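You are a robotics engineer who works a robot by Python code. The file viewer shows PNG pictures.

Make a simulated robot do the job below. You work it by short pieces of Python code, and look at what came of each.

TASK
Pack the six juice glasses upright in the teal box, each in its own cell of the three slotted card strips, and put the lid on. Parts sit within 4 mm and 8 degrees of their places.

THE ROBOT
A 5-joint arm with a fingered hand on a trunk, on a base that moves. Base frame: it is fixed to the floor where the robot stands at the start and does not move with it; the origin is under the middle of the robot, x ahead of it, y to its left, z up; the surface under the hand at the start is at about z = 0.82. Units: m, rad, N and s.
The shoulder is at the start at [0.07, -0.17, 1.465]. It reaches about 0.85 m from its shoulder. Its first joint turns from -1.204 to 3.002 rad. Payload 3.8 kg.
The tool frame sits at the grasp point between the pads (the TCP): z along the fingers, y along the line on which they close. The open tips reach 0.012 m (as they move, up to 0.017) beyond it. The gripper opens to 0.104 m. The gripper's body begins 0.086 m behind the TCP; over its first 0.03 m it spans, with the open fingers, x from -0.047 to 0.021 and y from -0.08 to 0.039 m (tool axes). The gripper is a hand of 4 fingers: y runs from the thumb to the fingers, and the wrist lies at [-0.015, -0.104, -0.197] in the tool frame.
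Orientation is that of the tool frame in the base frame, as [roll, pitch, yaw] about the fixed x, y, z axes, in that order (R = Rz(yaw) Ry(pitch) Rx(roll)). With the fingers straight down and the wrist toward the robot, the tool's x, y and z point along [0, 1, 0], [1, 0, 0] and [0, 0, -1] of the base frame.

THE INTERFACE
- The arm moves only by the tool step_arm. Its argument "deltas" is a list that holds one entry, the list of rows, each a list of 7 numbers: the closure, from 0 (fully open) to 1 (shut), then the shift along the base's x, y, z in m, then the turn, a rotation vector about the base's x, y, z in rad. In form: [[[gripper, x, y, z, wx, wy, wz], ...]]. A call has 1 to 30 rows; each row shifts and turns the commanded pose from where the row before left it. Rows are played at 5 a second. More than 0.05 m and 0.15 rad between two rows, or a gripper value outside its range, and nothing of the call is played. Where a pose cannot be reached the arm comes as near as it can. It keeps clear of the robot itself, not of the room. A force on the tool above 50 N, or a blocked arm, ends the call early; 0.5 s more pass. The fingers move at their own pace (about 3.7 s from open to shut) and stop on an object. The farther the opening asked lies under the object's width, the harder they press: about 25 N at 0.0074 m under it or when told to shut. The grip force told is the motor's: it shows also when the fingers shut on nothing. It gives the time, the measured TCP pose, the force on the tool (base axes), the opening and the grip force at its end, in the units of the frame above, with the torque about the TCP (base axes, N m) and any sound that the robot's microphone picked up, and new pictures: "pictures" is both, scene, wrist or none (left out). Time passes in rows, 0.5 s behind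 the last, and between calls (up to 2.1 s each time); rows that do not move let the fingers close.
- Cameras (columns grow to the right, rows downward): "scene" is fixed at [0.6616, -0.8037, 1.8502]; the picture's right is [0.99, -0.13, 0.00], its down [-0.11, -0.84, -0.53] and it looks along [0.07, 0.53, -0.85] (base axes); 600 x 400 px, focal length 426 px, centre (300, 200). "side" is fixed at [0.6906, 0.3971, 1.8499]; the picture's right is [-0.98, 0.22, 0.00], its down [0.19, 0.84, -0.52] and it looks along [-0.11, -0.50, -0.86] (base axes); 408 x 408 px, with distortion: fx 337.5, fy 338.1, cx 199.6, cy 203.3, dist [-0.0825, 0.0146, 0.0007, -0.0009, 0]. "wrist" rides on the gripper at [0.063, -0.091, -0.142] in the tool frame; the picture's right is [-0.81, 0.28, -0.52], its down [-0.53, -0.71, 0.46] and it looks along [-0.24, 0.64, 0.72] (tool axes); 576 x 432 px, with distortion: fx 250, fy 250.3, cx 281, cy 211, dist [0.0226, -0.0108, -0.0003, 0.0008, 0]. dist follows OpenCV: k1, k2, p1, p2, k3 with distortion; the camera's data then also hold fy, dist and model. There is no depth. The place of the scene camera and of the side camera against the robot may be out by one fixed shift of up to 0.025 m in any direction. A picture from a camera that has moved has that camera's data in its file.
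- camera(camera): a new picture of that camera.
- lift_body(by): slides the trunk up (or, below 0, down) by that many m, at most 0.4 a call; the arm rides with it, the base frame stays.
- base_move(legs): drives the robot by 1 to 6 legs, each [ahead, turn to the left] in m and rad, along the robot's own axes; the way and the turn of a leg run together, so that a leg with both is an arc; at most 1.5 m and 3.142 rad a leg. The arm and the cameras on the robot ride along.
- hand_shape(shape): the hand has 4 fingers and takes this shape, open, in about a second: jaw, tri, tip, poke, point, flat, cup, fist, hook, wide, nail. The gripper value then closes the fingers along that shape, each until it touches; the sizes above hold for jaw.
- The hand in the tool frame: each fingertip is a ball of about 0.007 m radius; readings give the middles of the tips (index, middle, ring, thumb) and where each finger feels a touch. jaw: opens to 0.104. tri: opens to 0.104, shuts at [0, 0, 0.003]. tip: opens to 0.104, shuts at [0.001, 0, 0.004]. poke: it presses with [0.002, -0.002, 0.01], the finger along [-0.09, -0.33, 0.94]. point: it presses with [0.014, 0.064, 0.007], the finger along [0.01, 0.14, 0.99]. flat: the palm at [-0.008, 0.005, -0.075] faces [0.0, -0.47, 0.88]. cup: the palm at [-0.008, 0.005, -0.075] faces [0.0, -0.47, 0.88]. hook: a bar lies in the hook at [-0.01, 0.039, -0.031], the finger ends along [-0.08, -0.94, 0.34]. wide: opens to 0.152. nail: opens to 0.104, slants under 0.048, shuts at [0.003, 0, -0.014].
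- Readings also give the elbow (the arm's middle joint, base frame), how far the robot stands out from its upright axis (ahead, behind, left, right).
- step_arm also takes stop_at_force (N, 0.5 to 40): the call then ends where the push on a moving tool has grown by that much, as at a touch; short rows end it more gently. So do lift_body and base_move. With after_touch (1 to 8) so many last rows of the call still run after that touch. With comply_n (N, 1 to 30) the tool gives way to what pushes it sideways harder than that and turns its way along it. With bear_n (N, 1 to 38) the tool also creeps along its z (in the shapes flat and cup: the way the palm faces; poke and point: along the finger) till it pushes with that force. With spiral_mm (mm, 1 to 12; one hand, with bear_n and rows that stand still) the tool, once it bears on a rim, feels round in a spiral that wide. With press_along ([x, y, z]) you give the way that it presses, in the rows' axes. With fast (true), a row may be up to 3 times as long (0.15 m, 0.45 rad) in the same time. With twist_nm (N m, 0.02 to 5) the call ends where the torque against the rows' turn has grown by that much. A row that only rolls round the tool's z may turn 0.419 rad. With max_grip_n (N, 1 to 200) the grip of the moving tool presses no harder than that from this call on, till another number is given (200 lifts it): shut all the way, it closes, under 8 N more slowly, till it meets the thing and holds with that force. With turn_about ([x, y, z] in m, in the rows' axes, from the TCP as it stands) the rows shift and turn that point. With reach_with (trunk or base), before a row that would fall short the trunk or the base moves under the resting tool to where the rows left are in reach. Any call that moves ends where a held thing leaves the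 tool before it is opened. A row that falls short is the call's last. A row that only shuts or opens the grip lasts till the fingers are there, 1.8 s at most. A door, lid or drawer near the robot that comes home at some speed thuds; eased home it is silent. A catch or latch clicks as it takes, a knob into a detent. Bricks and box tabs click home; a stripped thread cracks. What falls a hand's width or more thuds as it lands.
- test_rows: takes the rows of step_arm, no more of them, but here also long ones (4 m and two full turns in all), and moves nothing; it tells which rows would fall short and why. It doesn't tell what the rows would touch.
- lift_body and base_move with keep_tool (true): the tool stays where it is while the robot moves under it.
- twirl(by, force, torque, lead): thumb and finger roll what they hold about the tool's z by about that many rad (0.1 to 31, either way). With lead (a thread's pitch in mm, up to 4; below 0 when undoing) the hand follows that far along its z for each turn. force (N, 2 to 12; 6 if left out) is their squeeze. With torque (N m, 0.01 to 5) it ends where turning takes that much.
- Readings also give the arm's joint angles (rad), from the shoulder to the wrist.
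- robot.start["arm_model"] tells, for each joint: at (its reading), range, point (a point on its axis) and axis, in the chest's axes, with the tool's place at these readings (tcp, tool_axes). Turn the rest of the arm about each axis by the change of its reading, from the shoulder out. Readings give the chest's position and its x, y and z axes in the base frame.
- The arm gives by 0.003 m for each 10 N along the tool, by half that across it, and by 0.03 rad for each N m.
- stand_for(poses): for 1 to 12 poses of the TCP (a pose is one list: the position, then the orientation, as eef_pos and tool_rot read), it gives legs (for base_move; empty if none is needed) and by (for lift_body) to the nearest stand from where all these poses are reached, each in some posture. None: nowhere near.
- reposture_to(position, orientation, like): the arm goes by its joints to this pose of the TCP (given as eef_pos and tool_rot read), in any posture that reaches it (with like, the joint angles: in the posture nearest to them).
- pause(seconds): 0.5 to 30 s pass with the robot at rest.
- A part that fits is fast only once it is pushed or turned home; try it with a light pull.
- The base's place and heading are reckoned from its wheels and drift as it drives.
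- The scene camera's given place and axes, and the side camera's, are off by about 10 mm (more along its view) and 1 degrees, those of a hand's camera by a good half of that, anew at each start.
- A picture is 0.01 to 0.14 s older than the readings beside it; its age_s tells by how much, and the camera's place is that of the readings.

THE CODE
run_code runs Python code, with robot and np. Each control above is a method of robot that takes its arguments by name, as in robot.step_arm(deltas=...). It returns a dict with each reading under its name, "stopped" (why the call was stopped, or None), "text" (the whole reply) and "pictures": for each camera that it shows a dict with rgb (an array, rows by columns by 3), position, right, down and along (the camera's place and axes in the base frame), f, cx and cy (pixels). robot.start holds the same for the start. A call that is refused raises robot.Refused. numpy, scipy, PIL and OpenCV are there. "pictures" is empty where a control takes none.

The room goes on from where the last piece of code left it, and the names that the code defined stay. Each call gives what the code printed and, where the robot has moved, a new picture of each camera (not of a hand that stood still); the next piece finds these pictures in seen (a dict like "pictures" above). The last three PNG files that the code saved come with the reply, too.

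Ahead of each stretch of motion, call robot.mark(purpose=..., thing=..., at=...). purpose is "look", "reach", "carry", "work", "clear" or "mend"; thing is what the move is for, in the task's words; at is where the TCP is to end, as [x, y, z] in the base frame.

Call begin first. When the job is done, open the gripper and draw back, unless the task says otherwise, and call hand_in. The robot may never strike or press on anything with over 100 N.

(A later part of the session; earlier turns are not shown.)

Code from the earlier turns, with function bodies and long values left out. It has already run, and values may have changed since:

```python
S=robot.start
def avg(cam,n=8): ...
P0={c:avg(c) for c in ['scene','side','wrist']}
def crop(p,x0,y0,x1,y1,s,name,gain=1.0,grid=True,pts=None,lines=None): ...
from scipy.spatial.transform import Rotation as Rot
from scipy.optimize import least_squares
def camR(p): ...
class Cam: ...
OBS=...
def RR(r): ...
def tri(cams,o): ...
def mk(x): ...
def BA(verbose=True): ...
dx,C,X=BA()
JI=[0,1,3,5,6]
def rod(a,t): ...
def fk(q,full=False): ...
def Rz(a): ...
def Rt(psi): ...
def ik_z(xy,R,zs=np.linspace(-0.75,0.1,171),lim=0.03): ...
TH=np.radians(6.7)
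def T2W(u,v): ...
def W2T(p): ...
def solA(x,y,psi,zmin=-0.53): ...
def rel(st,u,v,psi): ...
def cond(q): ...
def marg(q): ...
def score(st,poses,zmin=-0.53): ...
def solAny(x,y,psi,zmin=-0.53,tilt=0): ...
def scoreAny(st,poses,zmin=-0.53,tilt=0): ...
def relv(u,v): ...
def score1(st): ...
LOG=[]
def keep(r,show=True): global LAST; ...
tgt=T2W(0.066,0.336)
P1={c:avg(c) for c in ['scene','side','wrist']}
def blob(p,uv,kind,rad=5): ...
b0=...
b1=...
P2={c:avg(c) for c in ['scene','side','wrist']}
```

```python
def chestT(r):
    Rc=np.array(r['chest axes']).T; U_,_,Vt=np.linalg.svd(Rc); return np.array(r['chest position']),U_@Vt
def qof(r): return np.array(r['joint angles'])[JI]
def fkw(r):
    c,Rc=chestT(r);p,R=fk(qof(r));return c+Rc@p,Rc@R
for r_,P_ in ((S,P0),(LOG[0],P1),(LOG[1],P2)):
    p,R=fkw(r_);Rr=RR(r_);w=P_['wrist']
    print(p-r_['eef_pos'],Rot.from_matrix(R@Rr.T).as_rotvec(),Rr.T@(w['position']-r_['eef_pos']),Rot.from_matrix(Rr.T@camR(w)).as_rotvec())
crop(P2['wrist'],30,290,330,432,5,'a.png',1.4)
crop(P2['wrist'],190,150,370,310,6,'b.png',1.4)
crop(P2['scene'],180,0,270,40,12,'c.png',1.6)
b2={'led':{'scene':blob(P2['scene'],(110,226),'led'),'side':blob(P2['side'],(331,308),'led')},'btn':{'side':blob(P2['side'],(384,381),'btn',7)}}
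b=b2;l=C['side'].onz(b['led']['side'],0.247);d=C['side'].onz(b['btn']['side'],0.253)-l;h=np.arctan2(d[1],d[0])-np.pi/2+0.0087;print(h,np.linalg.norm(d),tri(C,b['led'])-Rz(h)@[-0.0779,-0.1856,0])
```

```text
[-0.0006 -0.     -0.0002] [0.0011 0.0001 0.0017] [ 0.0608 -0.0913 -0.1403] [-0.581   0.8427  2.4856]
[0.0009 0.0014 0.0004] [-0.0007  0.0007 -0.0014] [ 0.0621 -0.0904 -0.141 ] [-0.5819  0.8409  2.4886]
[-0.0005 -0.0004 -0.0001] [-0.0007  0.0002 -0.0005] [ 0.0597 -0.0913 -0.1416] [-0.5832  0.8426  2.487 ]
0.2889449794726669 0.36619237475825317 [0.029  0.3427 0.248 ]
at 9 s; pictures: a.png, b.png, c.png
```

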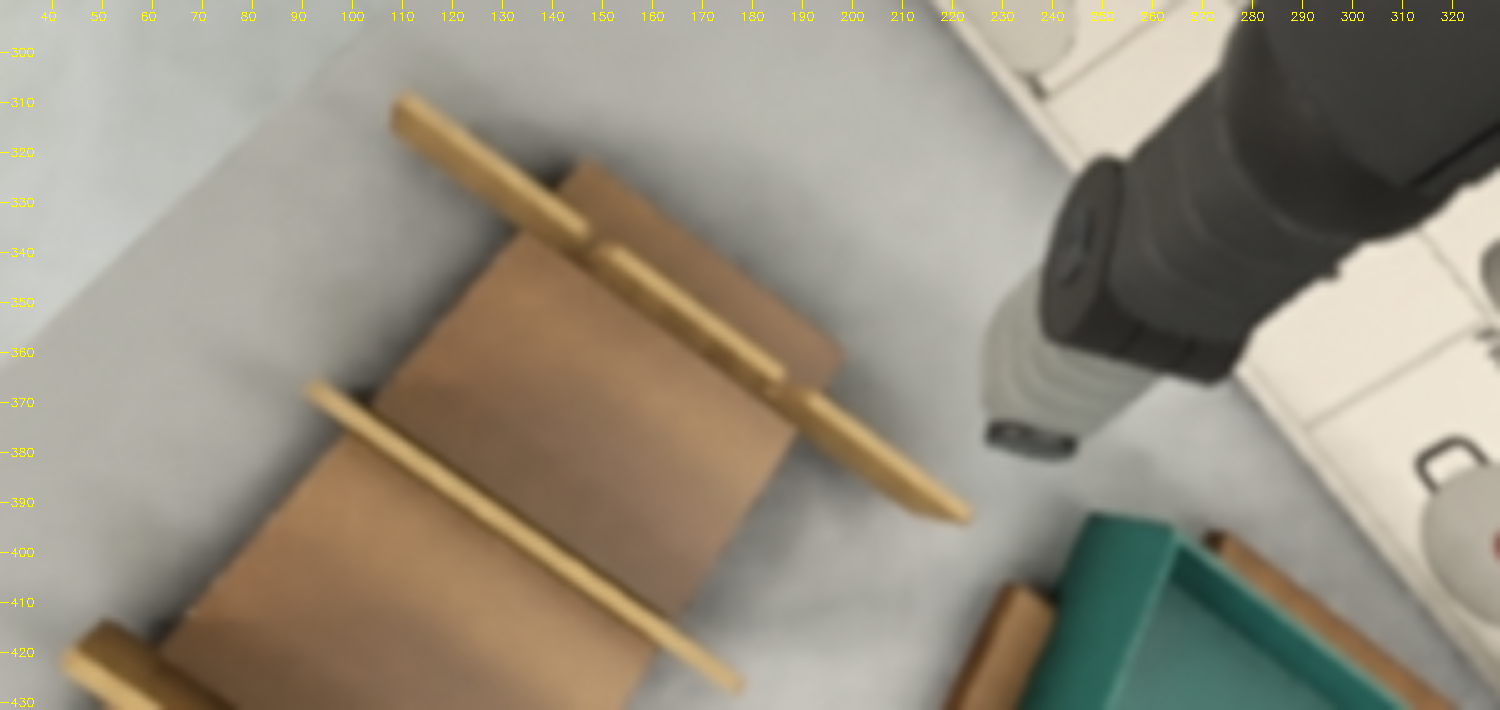

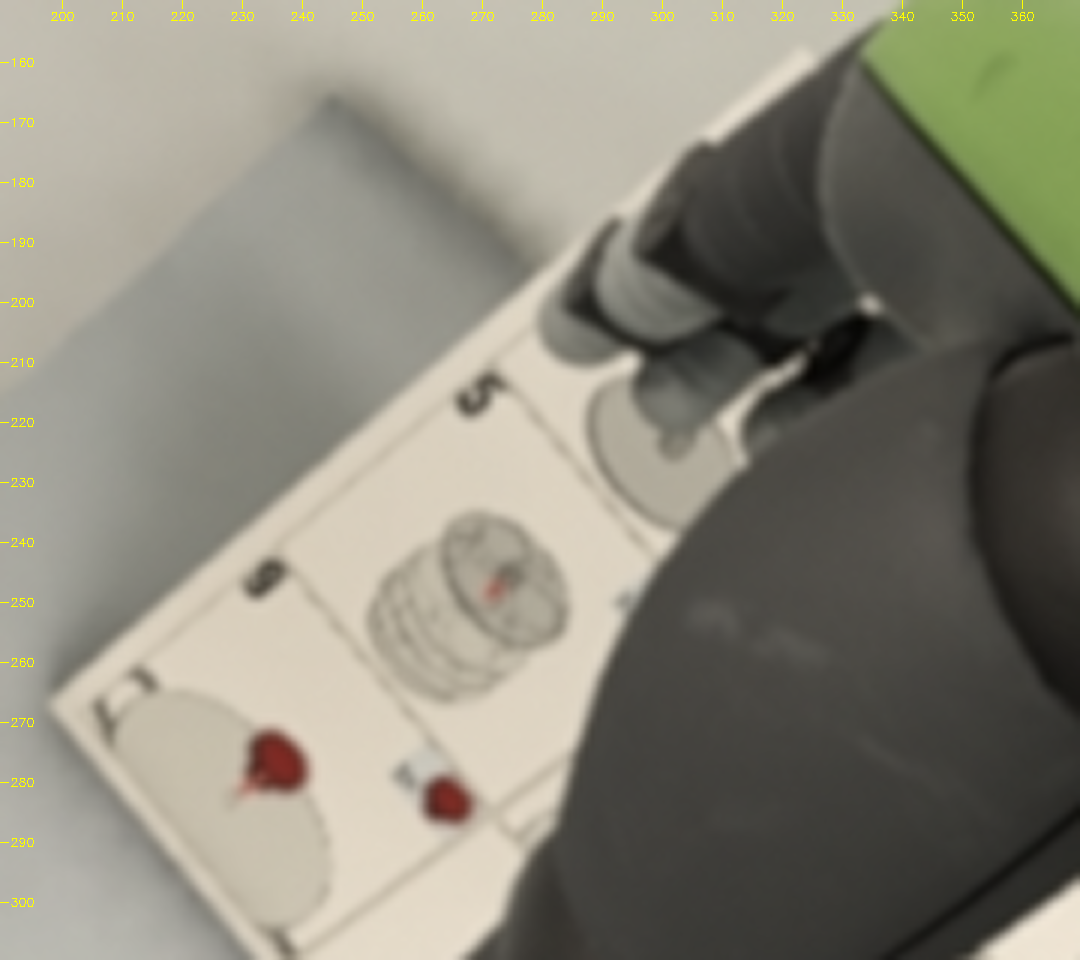

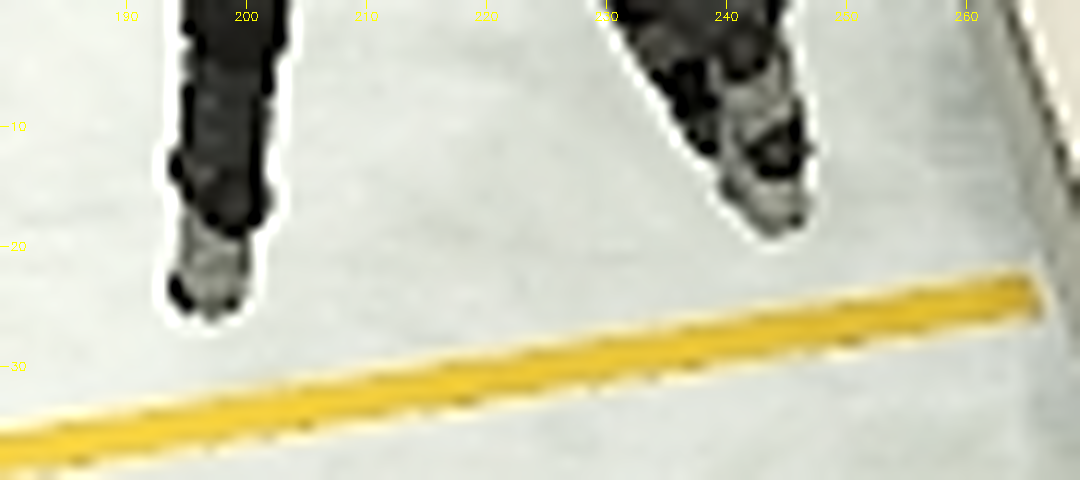

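```python
MP=np.array([0.0615,-0.091,-0.141]); MR=Rot.from_rotvec([-0.582,0.8424,2.487]).as_matrix()
def toolpose(r):
    p,R=fkw(r); Rr=RR(r)
    return 0.5*(p+np.array(r['eef_pos'])), Rot.from_matrix(np.array([R,Rr])).mean().as_matrix()
def wcam(p,R,d):
    c=Cam(P0['wrist']); c.R=R@MR@Rot.from_rotvec(d[3:]).as_matrix(); c.t=p+R@(MP+d[:3]); return c
def odo(o,p,R=None):
    # reported -> true; turn about the box region
    c=np.array([0.56,0,0]); M=Rz(o[2]); q=c+M@(np.array(p)-c)+[o[0],o[1],0]
    return q if R is None else (q,M@R)
def odoinv(o,p,R=None):
    c=np.array([0.56,0,0]); M=Rz(-o[2]); q=c+M@(np.array(p)-c-[o[0],o[1],0])
    return q if R is None else (q,M@R)
WV={'w0':dict(r=S,st=0,im=P0['wrist']['rgb']),'w2':dict(r=LOG[1],st=1,im=P2['wrist']['rgb'])}
def cp(x0,y0,s,X_,Y_): return (x0+(X_+0.5)/s-0.5,y0+(Y_+0.5)/s-0.5)
OBS['sL_p']['w2']=cp(30,290,5,402,95); OBS['sL_m']={'side':(216.7,280.7),'w2':cp(30,290,5,973,520)}
OBS['sM_p']['w2']=cp(30,290,5,307,386); OBS['sM_m']={'side':(238.3,285.2),'w2':cp(30,290,5,743,689)}
OBS['sN_p']['w2']=cp(30,290,5,66,655)
OBS['rk_pp']['w2']=cp(30,290,5,584,157);OBS['rk_pm']['w2']=cp(30,290,5,848,352)
OBS['bt_pp']['w2']=cp(30,290,5,1174,523)
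OBS['dot']['w2']=tuple(blob(P2['wrist'],(333.5,399.5),'btn',8))
OBS['knob']={'scene':cp(160,70,6,684,171),'side':cp(100,150,4,305,634),'w2':cp(190,150,6,447,800)}
OBS['ptp']={'scene':(308.5,24.5),'side':(115.2,337.6),'w2':cp(190,150,6,803,47)}
OBS['pbp']={'side':(187.8,346.7),'w2':cp(190,150,6,46,706)}
TIPS=[('w0','side',3,(232.4,113.8)),('w0','side',0,(192.2,121.4)),('w2','scene',3,(197.0,22.3))]
def BA(verbose=True,nst=1):
    names=list(OBS); wv=list(WV); n0=18+3*nst+6*len(wv)
    TP={k:toolpose(WV[k]['r']) for k in wv}
    def mk(x):
        c={'scene':Cam(P0['scene'],x[0:6]),'side':Cam(P0['side'],x[6:12])}; O=np.r_[np.zeros(3),x[18:18+3*nst]].reshape(-1,3); T={}
        for i,k in enumerate(wv):
            e=x[18+3*nst+6*i:][:6]; p,R=odo(O[WV[k]['st']],*TP[k]); p=p+e[:3]; R=Rot.from_rotvec(e[3:]).as_matrix()@R
            c[k]=wcam(p,R,x[12:18]); T[k]=(p,R)
        return c,O,T
    x0=np.zeros(n0); x0[:12]=dx[:12]; c0=mk(x0)[0]
    X0=np.array([tri(c0,OBS[n]) for n in names])
    def res(x):
        c,O,T=mk(x); X=dict(zip(names,x[n0:].reshape(-1,3))); r=[]
        for n in names:
            for k,uv in OBS[n].items(): r+=list((c[k].proj(X[n])-uv)/(0.7 if k[0]=='w' else 0.35))
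        for w,k,i,uv in TIPS: r+=list((c[k].proj(T[w][0]+T[w][1]@(np.array(WV[w]['r']['fingertips'][i])+[0,0,0.001]))-uv)/0.8)
        r+=list(x[0:12]/0.015)+list(x[12:15]/0.004)+list(x[15:18]/0.008)+list(x[18:18+3*nst]/0.05)
        e=x[18+3*nst:n0].reshape(-1,6); r+=list(e[:,:3].ravel()/0.0005)+list(e[:,3:].ravel()/0.001)
        for g in (['bt_mp','bt_pp','bt_mm','bt_pm'],['lid_mp','lid_pp','lid_pm','lid_mm'],['p1a','p1b','p1c','p2a','p2b','p2c'],['rk_mp','rk_pp','rk_pm','rk_mm'],['sL_p','sL_m','sM_p','sM_m','sN_p']):
            z=np.array([X[n][2] for n in g]); r+=list((z-z.mean())/0.0003)
        return np.array(r)
    s=least_squares(res,np.r_[x0,X0.ravel()],x_scale=0.01,loss='soft_l1')
    X=dict(zip(names,s.x[n0:].reshape(-1,3)));c,O,T=mk(s.x)
    sd=np.sqrt(np.diag(np.linalg.inv(s.jac.T@s.jac)))
    print(s.cost,s.x[:18].reshape(3,6),'\nsd',sd[12:18],'\nodo',O)
    if verbose:
        for n in names: print(n,X[n],[ (k,np.round(c[k].proj(X[n])-uv,1).tolist()) for k,uv in OBS[n].items()])
    return s.x[:18],c,X,O
dx,C,X,ODO=BA()
c,Rc=odo(ODO[1],*chestT(LAST));print(W2T(c),np.degrees(np.arctan2(Rc[1,0],Rc[0,0])-TH))
```

```text
38.4502443603769 [[ 0.0298  0.0195  0.0007  0.0006  0.0045  0.0039]
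 [-0.0161 -0.0056  0.0037 -0.0019  0.0002 -0.0116]
 [-0.003   0.005   0.0015  0.0008  0.0047 -0.004 ]] 
sd [0.0028 0.0026 0.0025 0.005  0.0058 0.0059] 
odo [[ 0.      0.      0.    ]
 [ 0.007  -0.0064 -0.0005]]
bt_mp [0.4824 0.0171 0.8753] [('scene', [-0.1, -0.1]), ('side', [-0.1, -0.0])]
bt_pp [0.6169 0.0343 0.8753] [('scene', [-0.1, 0.0]), ('side', [0.0, 0.5]), ('w0', [0.3, -0.4]), ('w2', [0.1, 0.5])]
bt_mm [ 0.5065 -0.183   0.8753] [('scene', [0.2, 0.2]), ('side', [-0.2, 0.0]), ('w0', [-0.5, 0.3])]
bt_pm [ 0.6418 -0.1663  0.8753] [('scene', [-0.1, 0.1]), ('side', [0.1, -0.1]), ('w0', [0.1, -2.0])]
bb_mm [ 0.5053 -0.1834  0.813 ] [('scene', [0.2, -0.2]), ('w0', [0.1, 0.7])]
rk_mp [0.435  0.2204 0.8341] [('scene', [0.1, -0.0]), ('side', [0.1, -0.0])]
rk_pp [0.585  0.237  0.8341] [('scene', [-0.1, 0.1]), ('side', [0.1, -0.0]), ('w2', [0.2, -0.4])]
rk_pm [0.5972 0.1373 0.8341] [('scene', [-0.1, 0.3]), ('side', [0.1, 0.0]), ('w2', [-0.1, -0.4])]
rk_mm [0.4468 0.1205 0.834 ] [('scene', [0.1, -0.1]), ('side', [0.1, -0.1])]
sL_p [0.5602 0.2817 0.8738] [('scene', [-0.1, 0.1]), ('side', [0.0, -0.2]), ('w2', [-0.1, -0.7])]
sM_p [0.5085 0.2409 0.8738] [('scene', [-0.0, -0.0]), ('side', [0.2, 0.6]), ('w2', [0.8, 0.4])]
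sN_p [0.4539 0.2345 0.8738] [('scene', [-0.1, -0.1]), ('side', [-0.3, 0.5]), ('w2', [0.1, 0.5])]
lid_mp [ 0.8763 -0.3862  0.8656] [('scene', [-0.1, 0.0]), ('side', [-0.1, -0.0])]
lid_pp [ 1.0232 -0.3745  0.8656] [('scene', [0.0, 0.0]), ('side', [0.0, 0.0]), ('w0', [-0.2, 0.0])]
lid_pm [ 1.0392 -0.5877  0.8657] [('scene', [-0.0, 0.1]), ('side', [-0.0, 0.2])]
lid_mm [ 0.8919 -0.5993  0.8656] [('scene', [0.0, -0.1]), ('side', [0.1, -0.4])]
p1a [ 0.9582 -0.2387  0.823 ] [('scene', [-0.0, -0.0]), ('side', [-0.0, -0.0]), ('w0', [-0.1, 0.0])]
p1b [ 0.8948 -0.299   0.823 ] [('scene', [0.0, 0.0]), ('side', [0.0, 0.0]), ('w0', [0.0, -0.1])]
p1c [ 0.9782 -0.3239  0.823 ] [('scene', [0.1, 0.1]), ('side', [0.1, 0.0]), ('w0', [-0.3, -0.1])]
p1t [ 0.9437 -0.2875  0.8475] [('scene', [0.0, 0.0]), ('side', [0.0, -0.1]), ('w0', [-0.2, -0.1])]
p2a [ 0.7903 -0.4562  0.823 ] [('scene', [-0.0, 0.0]), ('side', [0.1, 0.1]), ('w0', [0.5, -0.3])]
p2b [ 0.7044 -0.4741  0.823 ] [('scene', [-0.0, -0.0]), ('side', [-0.1, -0.0])]
p2c [ 0.7627 -0.5395  0.823 ] [('scene', [-0.0, 0.0]), ('side', [-0.0, 0.1])]
p2t [ 0.7526 -0.4901  0.8474] [('scene', [-0.0, 0.0]), ('side', [-0.0, 0.0])]
dot [ 0.6948 -0.0939  0.8587] [('scene', [0.1, -0.1]), ('side', [0.1, 0.2]), ('w0', [0.2, 0.3]), ('w2', [0.3, 0.0])]
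pb [ 0.8583 -0.1935  0.817 ] [('scene', [0.0, -0.1]), ('w0', [0.1, 0.4])]
sL_m [0.5824 0.0881 0.8738] [('side', [0.1, -0.2]), ('w2', [-0.1, -0.3])]
sM_m [0.5235 0.1145 0.8738] [('side', [-0.1, -0.3]), ('w2', [-0.5, -0.2])]
knob [0.7351 0.1439 0.8937] [('scene', [-0.3, -0.0]), ('side', [-7.1, -0.1]), ('w2', [-0.7, -0.0])]
ptp [0.8543 0.2312 1.0793] [('scene', [0.1, -0.2]), ('side', [0.0, -0.0]), ('w2', [-0.1, 0.3])]
pbp [0.7026 0.2451 0.8162] [('side', [0.0, 0.0]), ('w2', [0.0, 0.0])]
[0.0669 0.3338] 10.665066230252078
at 9 s; pictures: none, as the robot has not moved
```

```python
del OBS['knob']['side']; OBS['bt_pm'].pop('w0')
dx,C,X,ODO=BA(False)
def ik5(xy,R,q0):
    q=np.array(q0,float)
    for it in range(60):
        p,Rq,pts,ax=fk(q,True); e=np.r_[np.array(xy[:2])-p[:2],Rot.from_matrix(R@Rq.T).as_rotvec()]
        if np.abs(e).max()<1e-7: return q,p
        J=np.vstack([np.cross(ax,p-pts).T[:2],ax.T]); d=np.linalg.solve(J,e); q+=d*min(1,0.2/np.abs(d).max())
    raise ValueError('no ik %s'%e)
def ease(n):
    t=np.arange(1,n+1)/n; return t*t*(3-2*t)*0.7+0.3*t
def plan(xy,R,g,n=None,via=None,step=0.03,astep=0.1,r=None,verbose=True):
    """rows from the present pose to (xy,R) in the reported frame, on the arm's reach surface"""
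    r=r or LAST; c,Rc=chestT(r); q=qof(r); p,R1=fk(q)
    tl=lambda a:(Rc.T@(np.r_[a[:2],c[2]+p[2]]-c))[:2]
    b=tl(xy); R2=Rc.T@R; w=Rot.from_matrix(R2@R1.T).as_rotvec(); a=p[:2].copy(); m=(a+b)/2 if via is None else 2*tl(via)-(a+b)/2
    n=n or max(2,int(np.ceil(max((np.linalg.norm(m-a)+np.linalg.norm(b-m))/step,np.linalg.norm(w)/astep)*1.35)))
    while True:
        rows=[];qs=[];ps=[];pp,Rp,qq=p,R1,q
        for s in ease(n):
            Rs=Rot.from_rotvec(w*s).as_matrix()@R1; qq,pn=ik5((1-s)**2*a+2*s*(1-s)*m+s*s*b,Rs,qq)
            rows.append([g]+list(Rc@(pn-pp))+list(Rc@Rot.from_matrix(Rs@Rp.T).as_rotvec())); pp,Rp=pn,Rs; qs.append(qq.copy()); ps.append(c+Rc@pn)
        if np.linalg.norm(np.array(rows)[:,1:4],axis=1).max()<0.045 or n>=30: break
        n+=1
    ps=np.array(ps)
    if verbose: print('n',n,'z',np.round(ps[:,2],3),'q',qs[-1],'marg %.3f cond %.3f'%(min(marg(k) for k in qs),min(cond(k) for k in qs)))
    return [[[float(v) for v in k] for k in rows]],ps
def gv(op): return float(np.clip(1-op/0.104,0,1))
def brief(r):
    keep(r,False); print({k:r[k] for k in r if k not in('text','pictures','elbow','robot x, y, heading','stands out','chest axes','shape')}); return r
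Lc=(X['sL_p']+X['sL_m'])/2; d=X['sL_p']-X['sL_m']; La=np.arctan2(d[1],d[0])-np.pi/2; print(Lc,np.degrees(La),np.linalg.norm(d))
pt,Rg=odoinv(ODO[1],Lc,Rt(La))
robot.mark(purpose='reach',thing='long slotted card strip',at=[float(pt[0]),float(pt[1]),0.865])
brief(robot.hand_shape(shape='tri'))
rows,ps=plan(pt,Rg,gv(0.036),n=6)
t=robot.test_rows(deltas=rows);print(t['text'])
if 'every row' in t['text']:
    brief(robot.step_arm(deltas=rows)); print(ps[-1],Rot.from_matrix(toolpose(LAST)[1]@Rg.T).as_rotvec())
```

```text
15.733155541495321 [[ 0.0306  0.0188  0.0004 -0.0001  0.0038  0.0046]
 [-0.0161 -0.0052  0.004  -0.0015  0.0002 -0.0118]
 [-0.0031  0.0046  0.0016  0.0008  0.0049 -0.004 ]] 
sd [0.0028 0.0026 0.0025 0.005  0.0059 0.0059] 
odo [[ 0.      0.      0.    ]
 [ 0.0072 -0.0063 -0.0007]]
[0.5713 0.1847 0.8739] 6.5266999285107925 0.19482449422888753
{'stopped': None, 'clock': 10.3, 'eef_pos': [0.6034, 0.2101, 1.1469], 'tool_rot': [-3.141, -0.001, 1.876], 'force': [-0.9, 0.0, -0.1], 'wrist_torque': [0.0, -0.04, 0.03], 'opening': 0.1022, 'finger_force': 0.0, 'fingertips': [[0.0078, 0.0581, 0.0033], [-0.0086, 0.0588, 0.003], [-0.0249, -0.0072, -0.0498], [0.0001, -0.0602, 0.0014]], 'joint angles': [-0.925, 2.499, 0.0, 1.993, 0.0, -0.422, 2.499], 'trunk travel left (down, up)': [-0.917, 0.023], 'chest position': [0.0206, 0.3459, 1.4644]}
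n 6 z [1.142 1.132 1.12  1.108 1.099 1.094] q [-1.0869  2.4971  2.08   -0.6998  2.6585] marg 0.065 cond 0.217
every row is in reach
fingertips at the last pose, as now bent (base frame): [[0.621, 0.204, 1.091], [0.623, 0.187, 1.09], [0.56, 0.164, 1.144], [0.504, 0.183, 1.092]]
{'stopped': None, 'clock': 12.0, 'eef_pos': [0.5628, 0.1898, 1.0943], 'tool_rot': [3.142, -0.002, 1.685], 'force': [-0.4, -0.4, 0.2], 'wrist_torque': [-0.02, 0.0, -0.01], 'opening': 0.0354, 'finger_force': 0.0, 'fingertips': [[0.0084, 0.0242, 0.0035], [-0.0095, 0.0244, 0.0033], [-0.0251, -0.0075, -0.0552], [-0.0003, -0.0272, 0.0036]], 'joint angles': [-1.086, 2.492, 0.0, 2.084, 0.0, -0.702, 2.655], "joints allow a turn about the tool's z of": [0.0, 0.0], 'trunk travel left (down, up)': [-0.917, 0.023], 'chest position': [0.0206, 0.3458, 1.4644]}
[0.5639 0.191  1.0937] [ 0.0015  0.001  -0.0009]
at 12 s; pictures: scene, wrist, side
```

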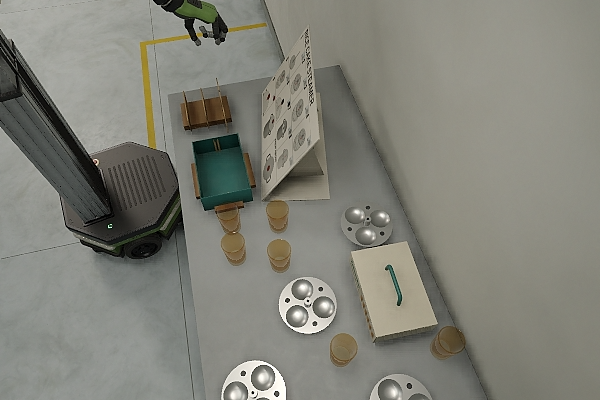

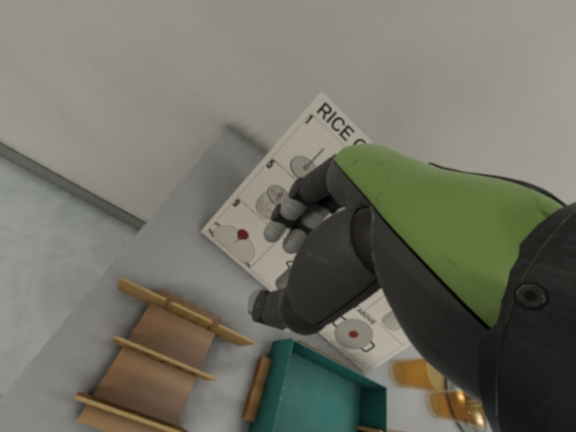

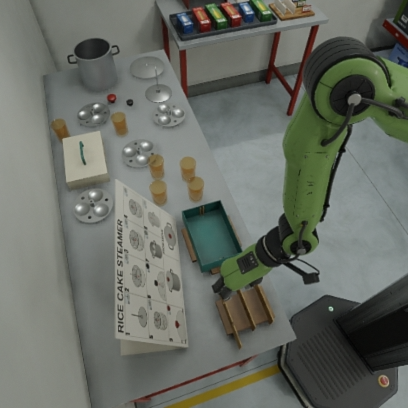

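```python
FX={}
def snap(name,st,n=10):
    w=avg('wrist',n); WV[name]=dict(r=LOG[-1],st=st,im=w['rgb'],cam={k:v for k,v in w.items() if k!='rgb'})
    FX[name]={c:avg(c,2)['rgb'] for c in ('scene','side')}
    return w['rgb']
snap('w3',1)
brief(robot.lift_body(by=-0.19))
snap('w4',1)
crop(WV['w3']['im'],60,260,400,432,4,'a.png',1.5)
crop(WV['w4']['im'],40,130,460,432,3,'b.png',1.5)
crop(FX['w4']['scene'],170,40,270,140,10,'c.png',1.3)
```

```text
{'stopped': None, 'clock': 14.7, 'eef_pos': [0.5646, 0.1895, 0.9032], 'tool_rot': [3.142, 0.0, 1.685], 'force': [-0.7, 0.2, -0.2], 'wrist_torque': [-0.02, 0.01, -0.04], 'opening': 0.0361, 'finger_force': 0.1, 'fingertips': [[0.0084, 0.0249, 0.0038], [-0.0095, 0.0244, 0.0033], [-0.0251, -0.0075, -0.0552], [-0.0003, -0.0272, 0.0036]], 'joint angles': [-1.086, 2.492, 0.0, 2.084, 0.0, -0.702, 2.656], 'trunk travel left (down, up)': [-0.727, 0.213], 'chest position': [0.0207, 0.346, 1.2744]}
at 15 s; pictures: scene, wrist, side, a.png, b.png, c.png
```

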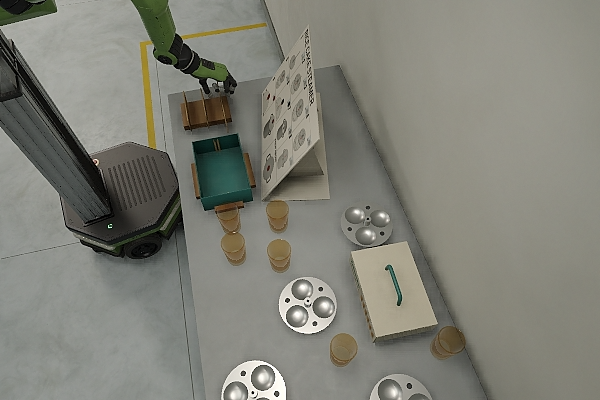

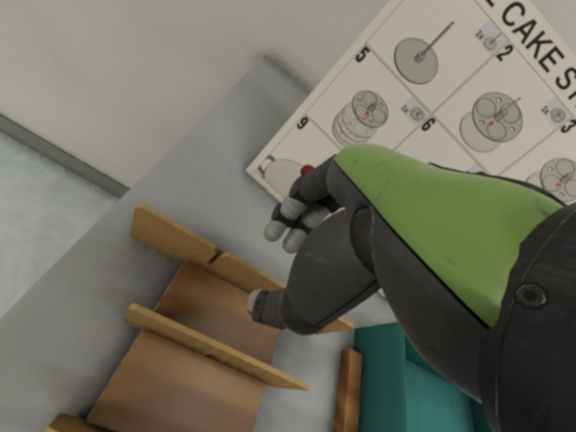

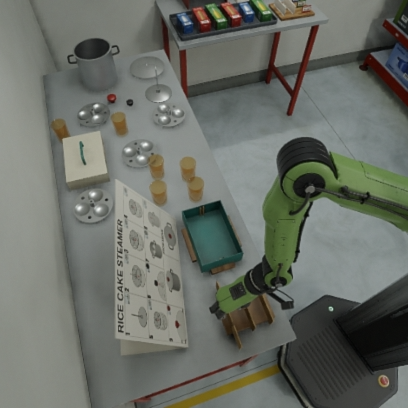

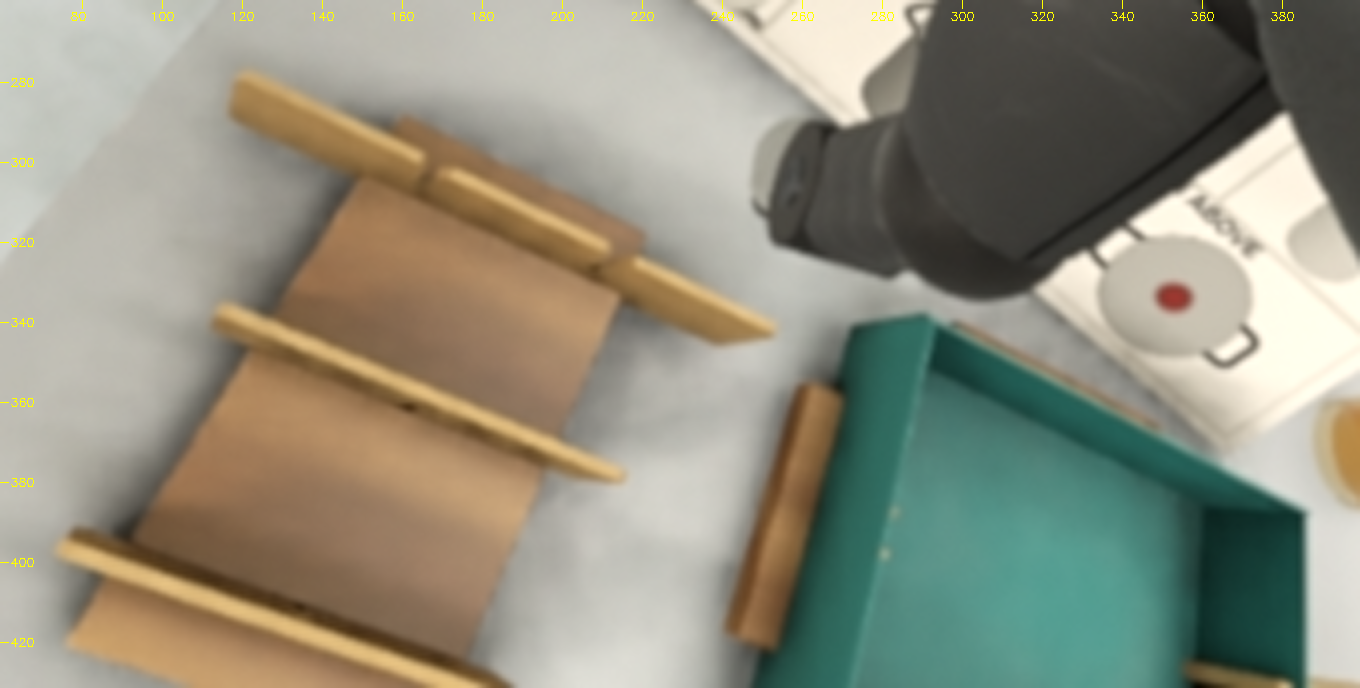

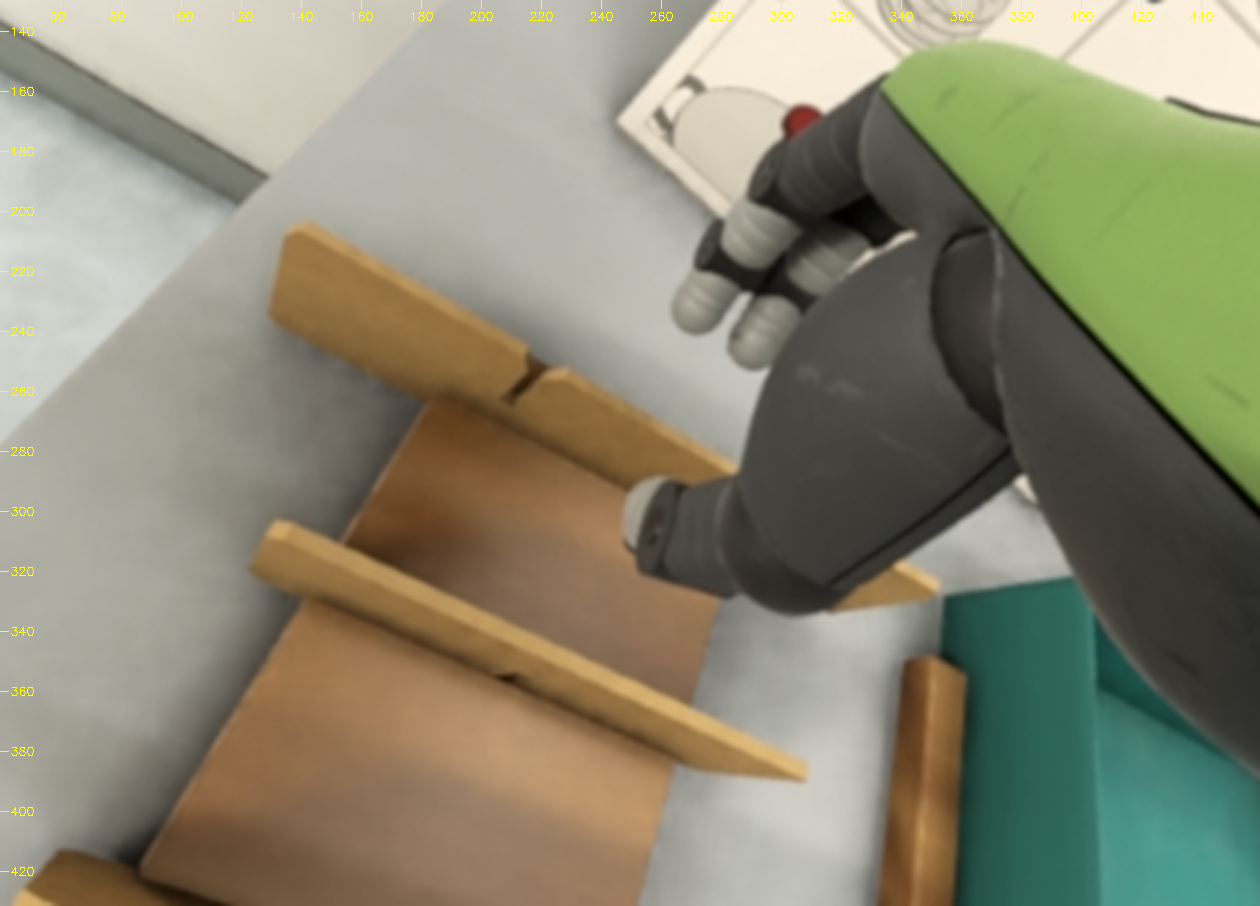

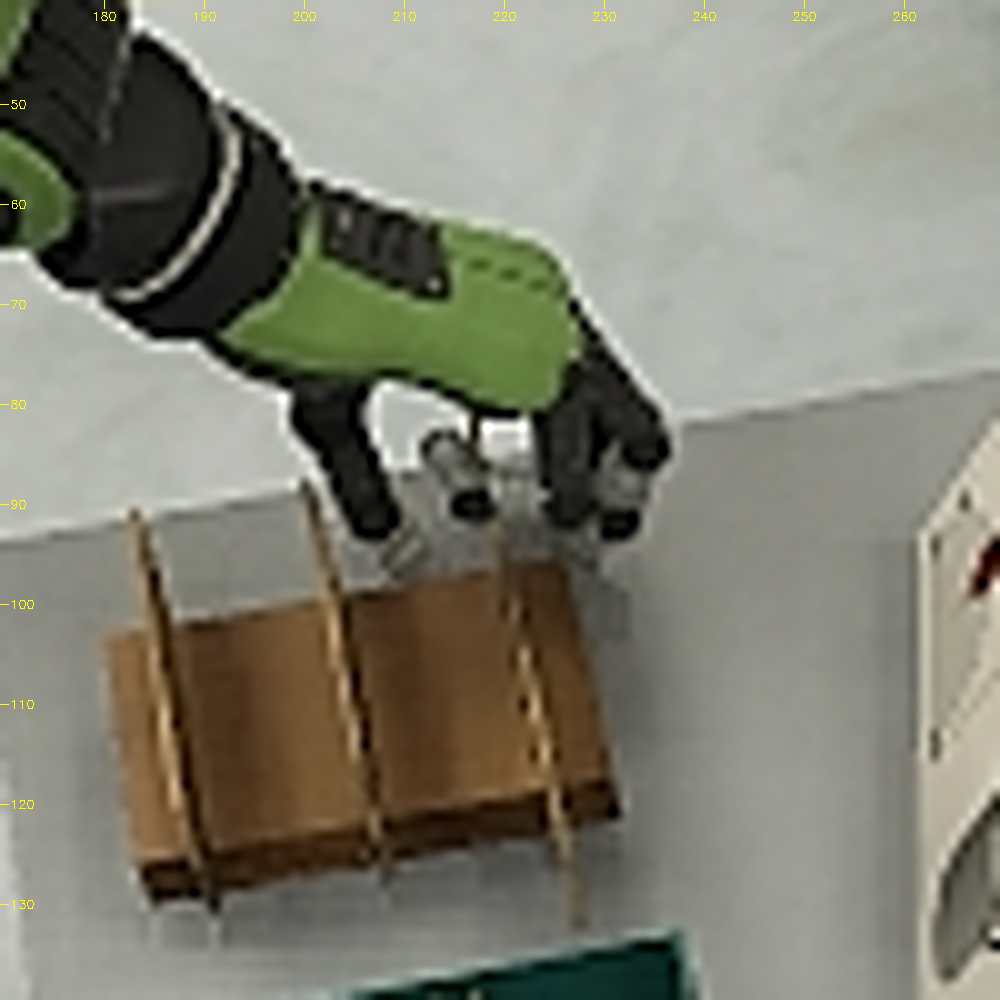

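```python
WV['w4']['im']=avg('wrist',24)['rgb']
crop(WV['w4']['im'],120,195,260,285,10,'a.png',1.6)
crop(WV['w4']['im'],115,295,365,400,6,'b.png',1.6)
crop(WV['w3']['im'],190,80,400,270,5,'c.png',1.4)
```

```text
at 15 s; pictures: a.png, b.png, c.png
```

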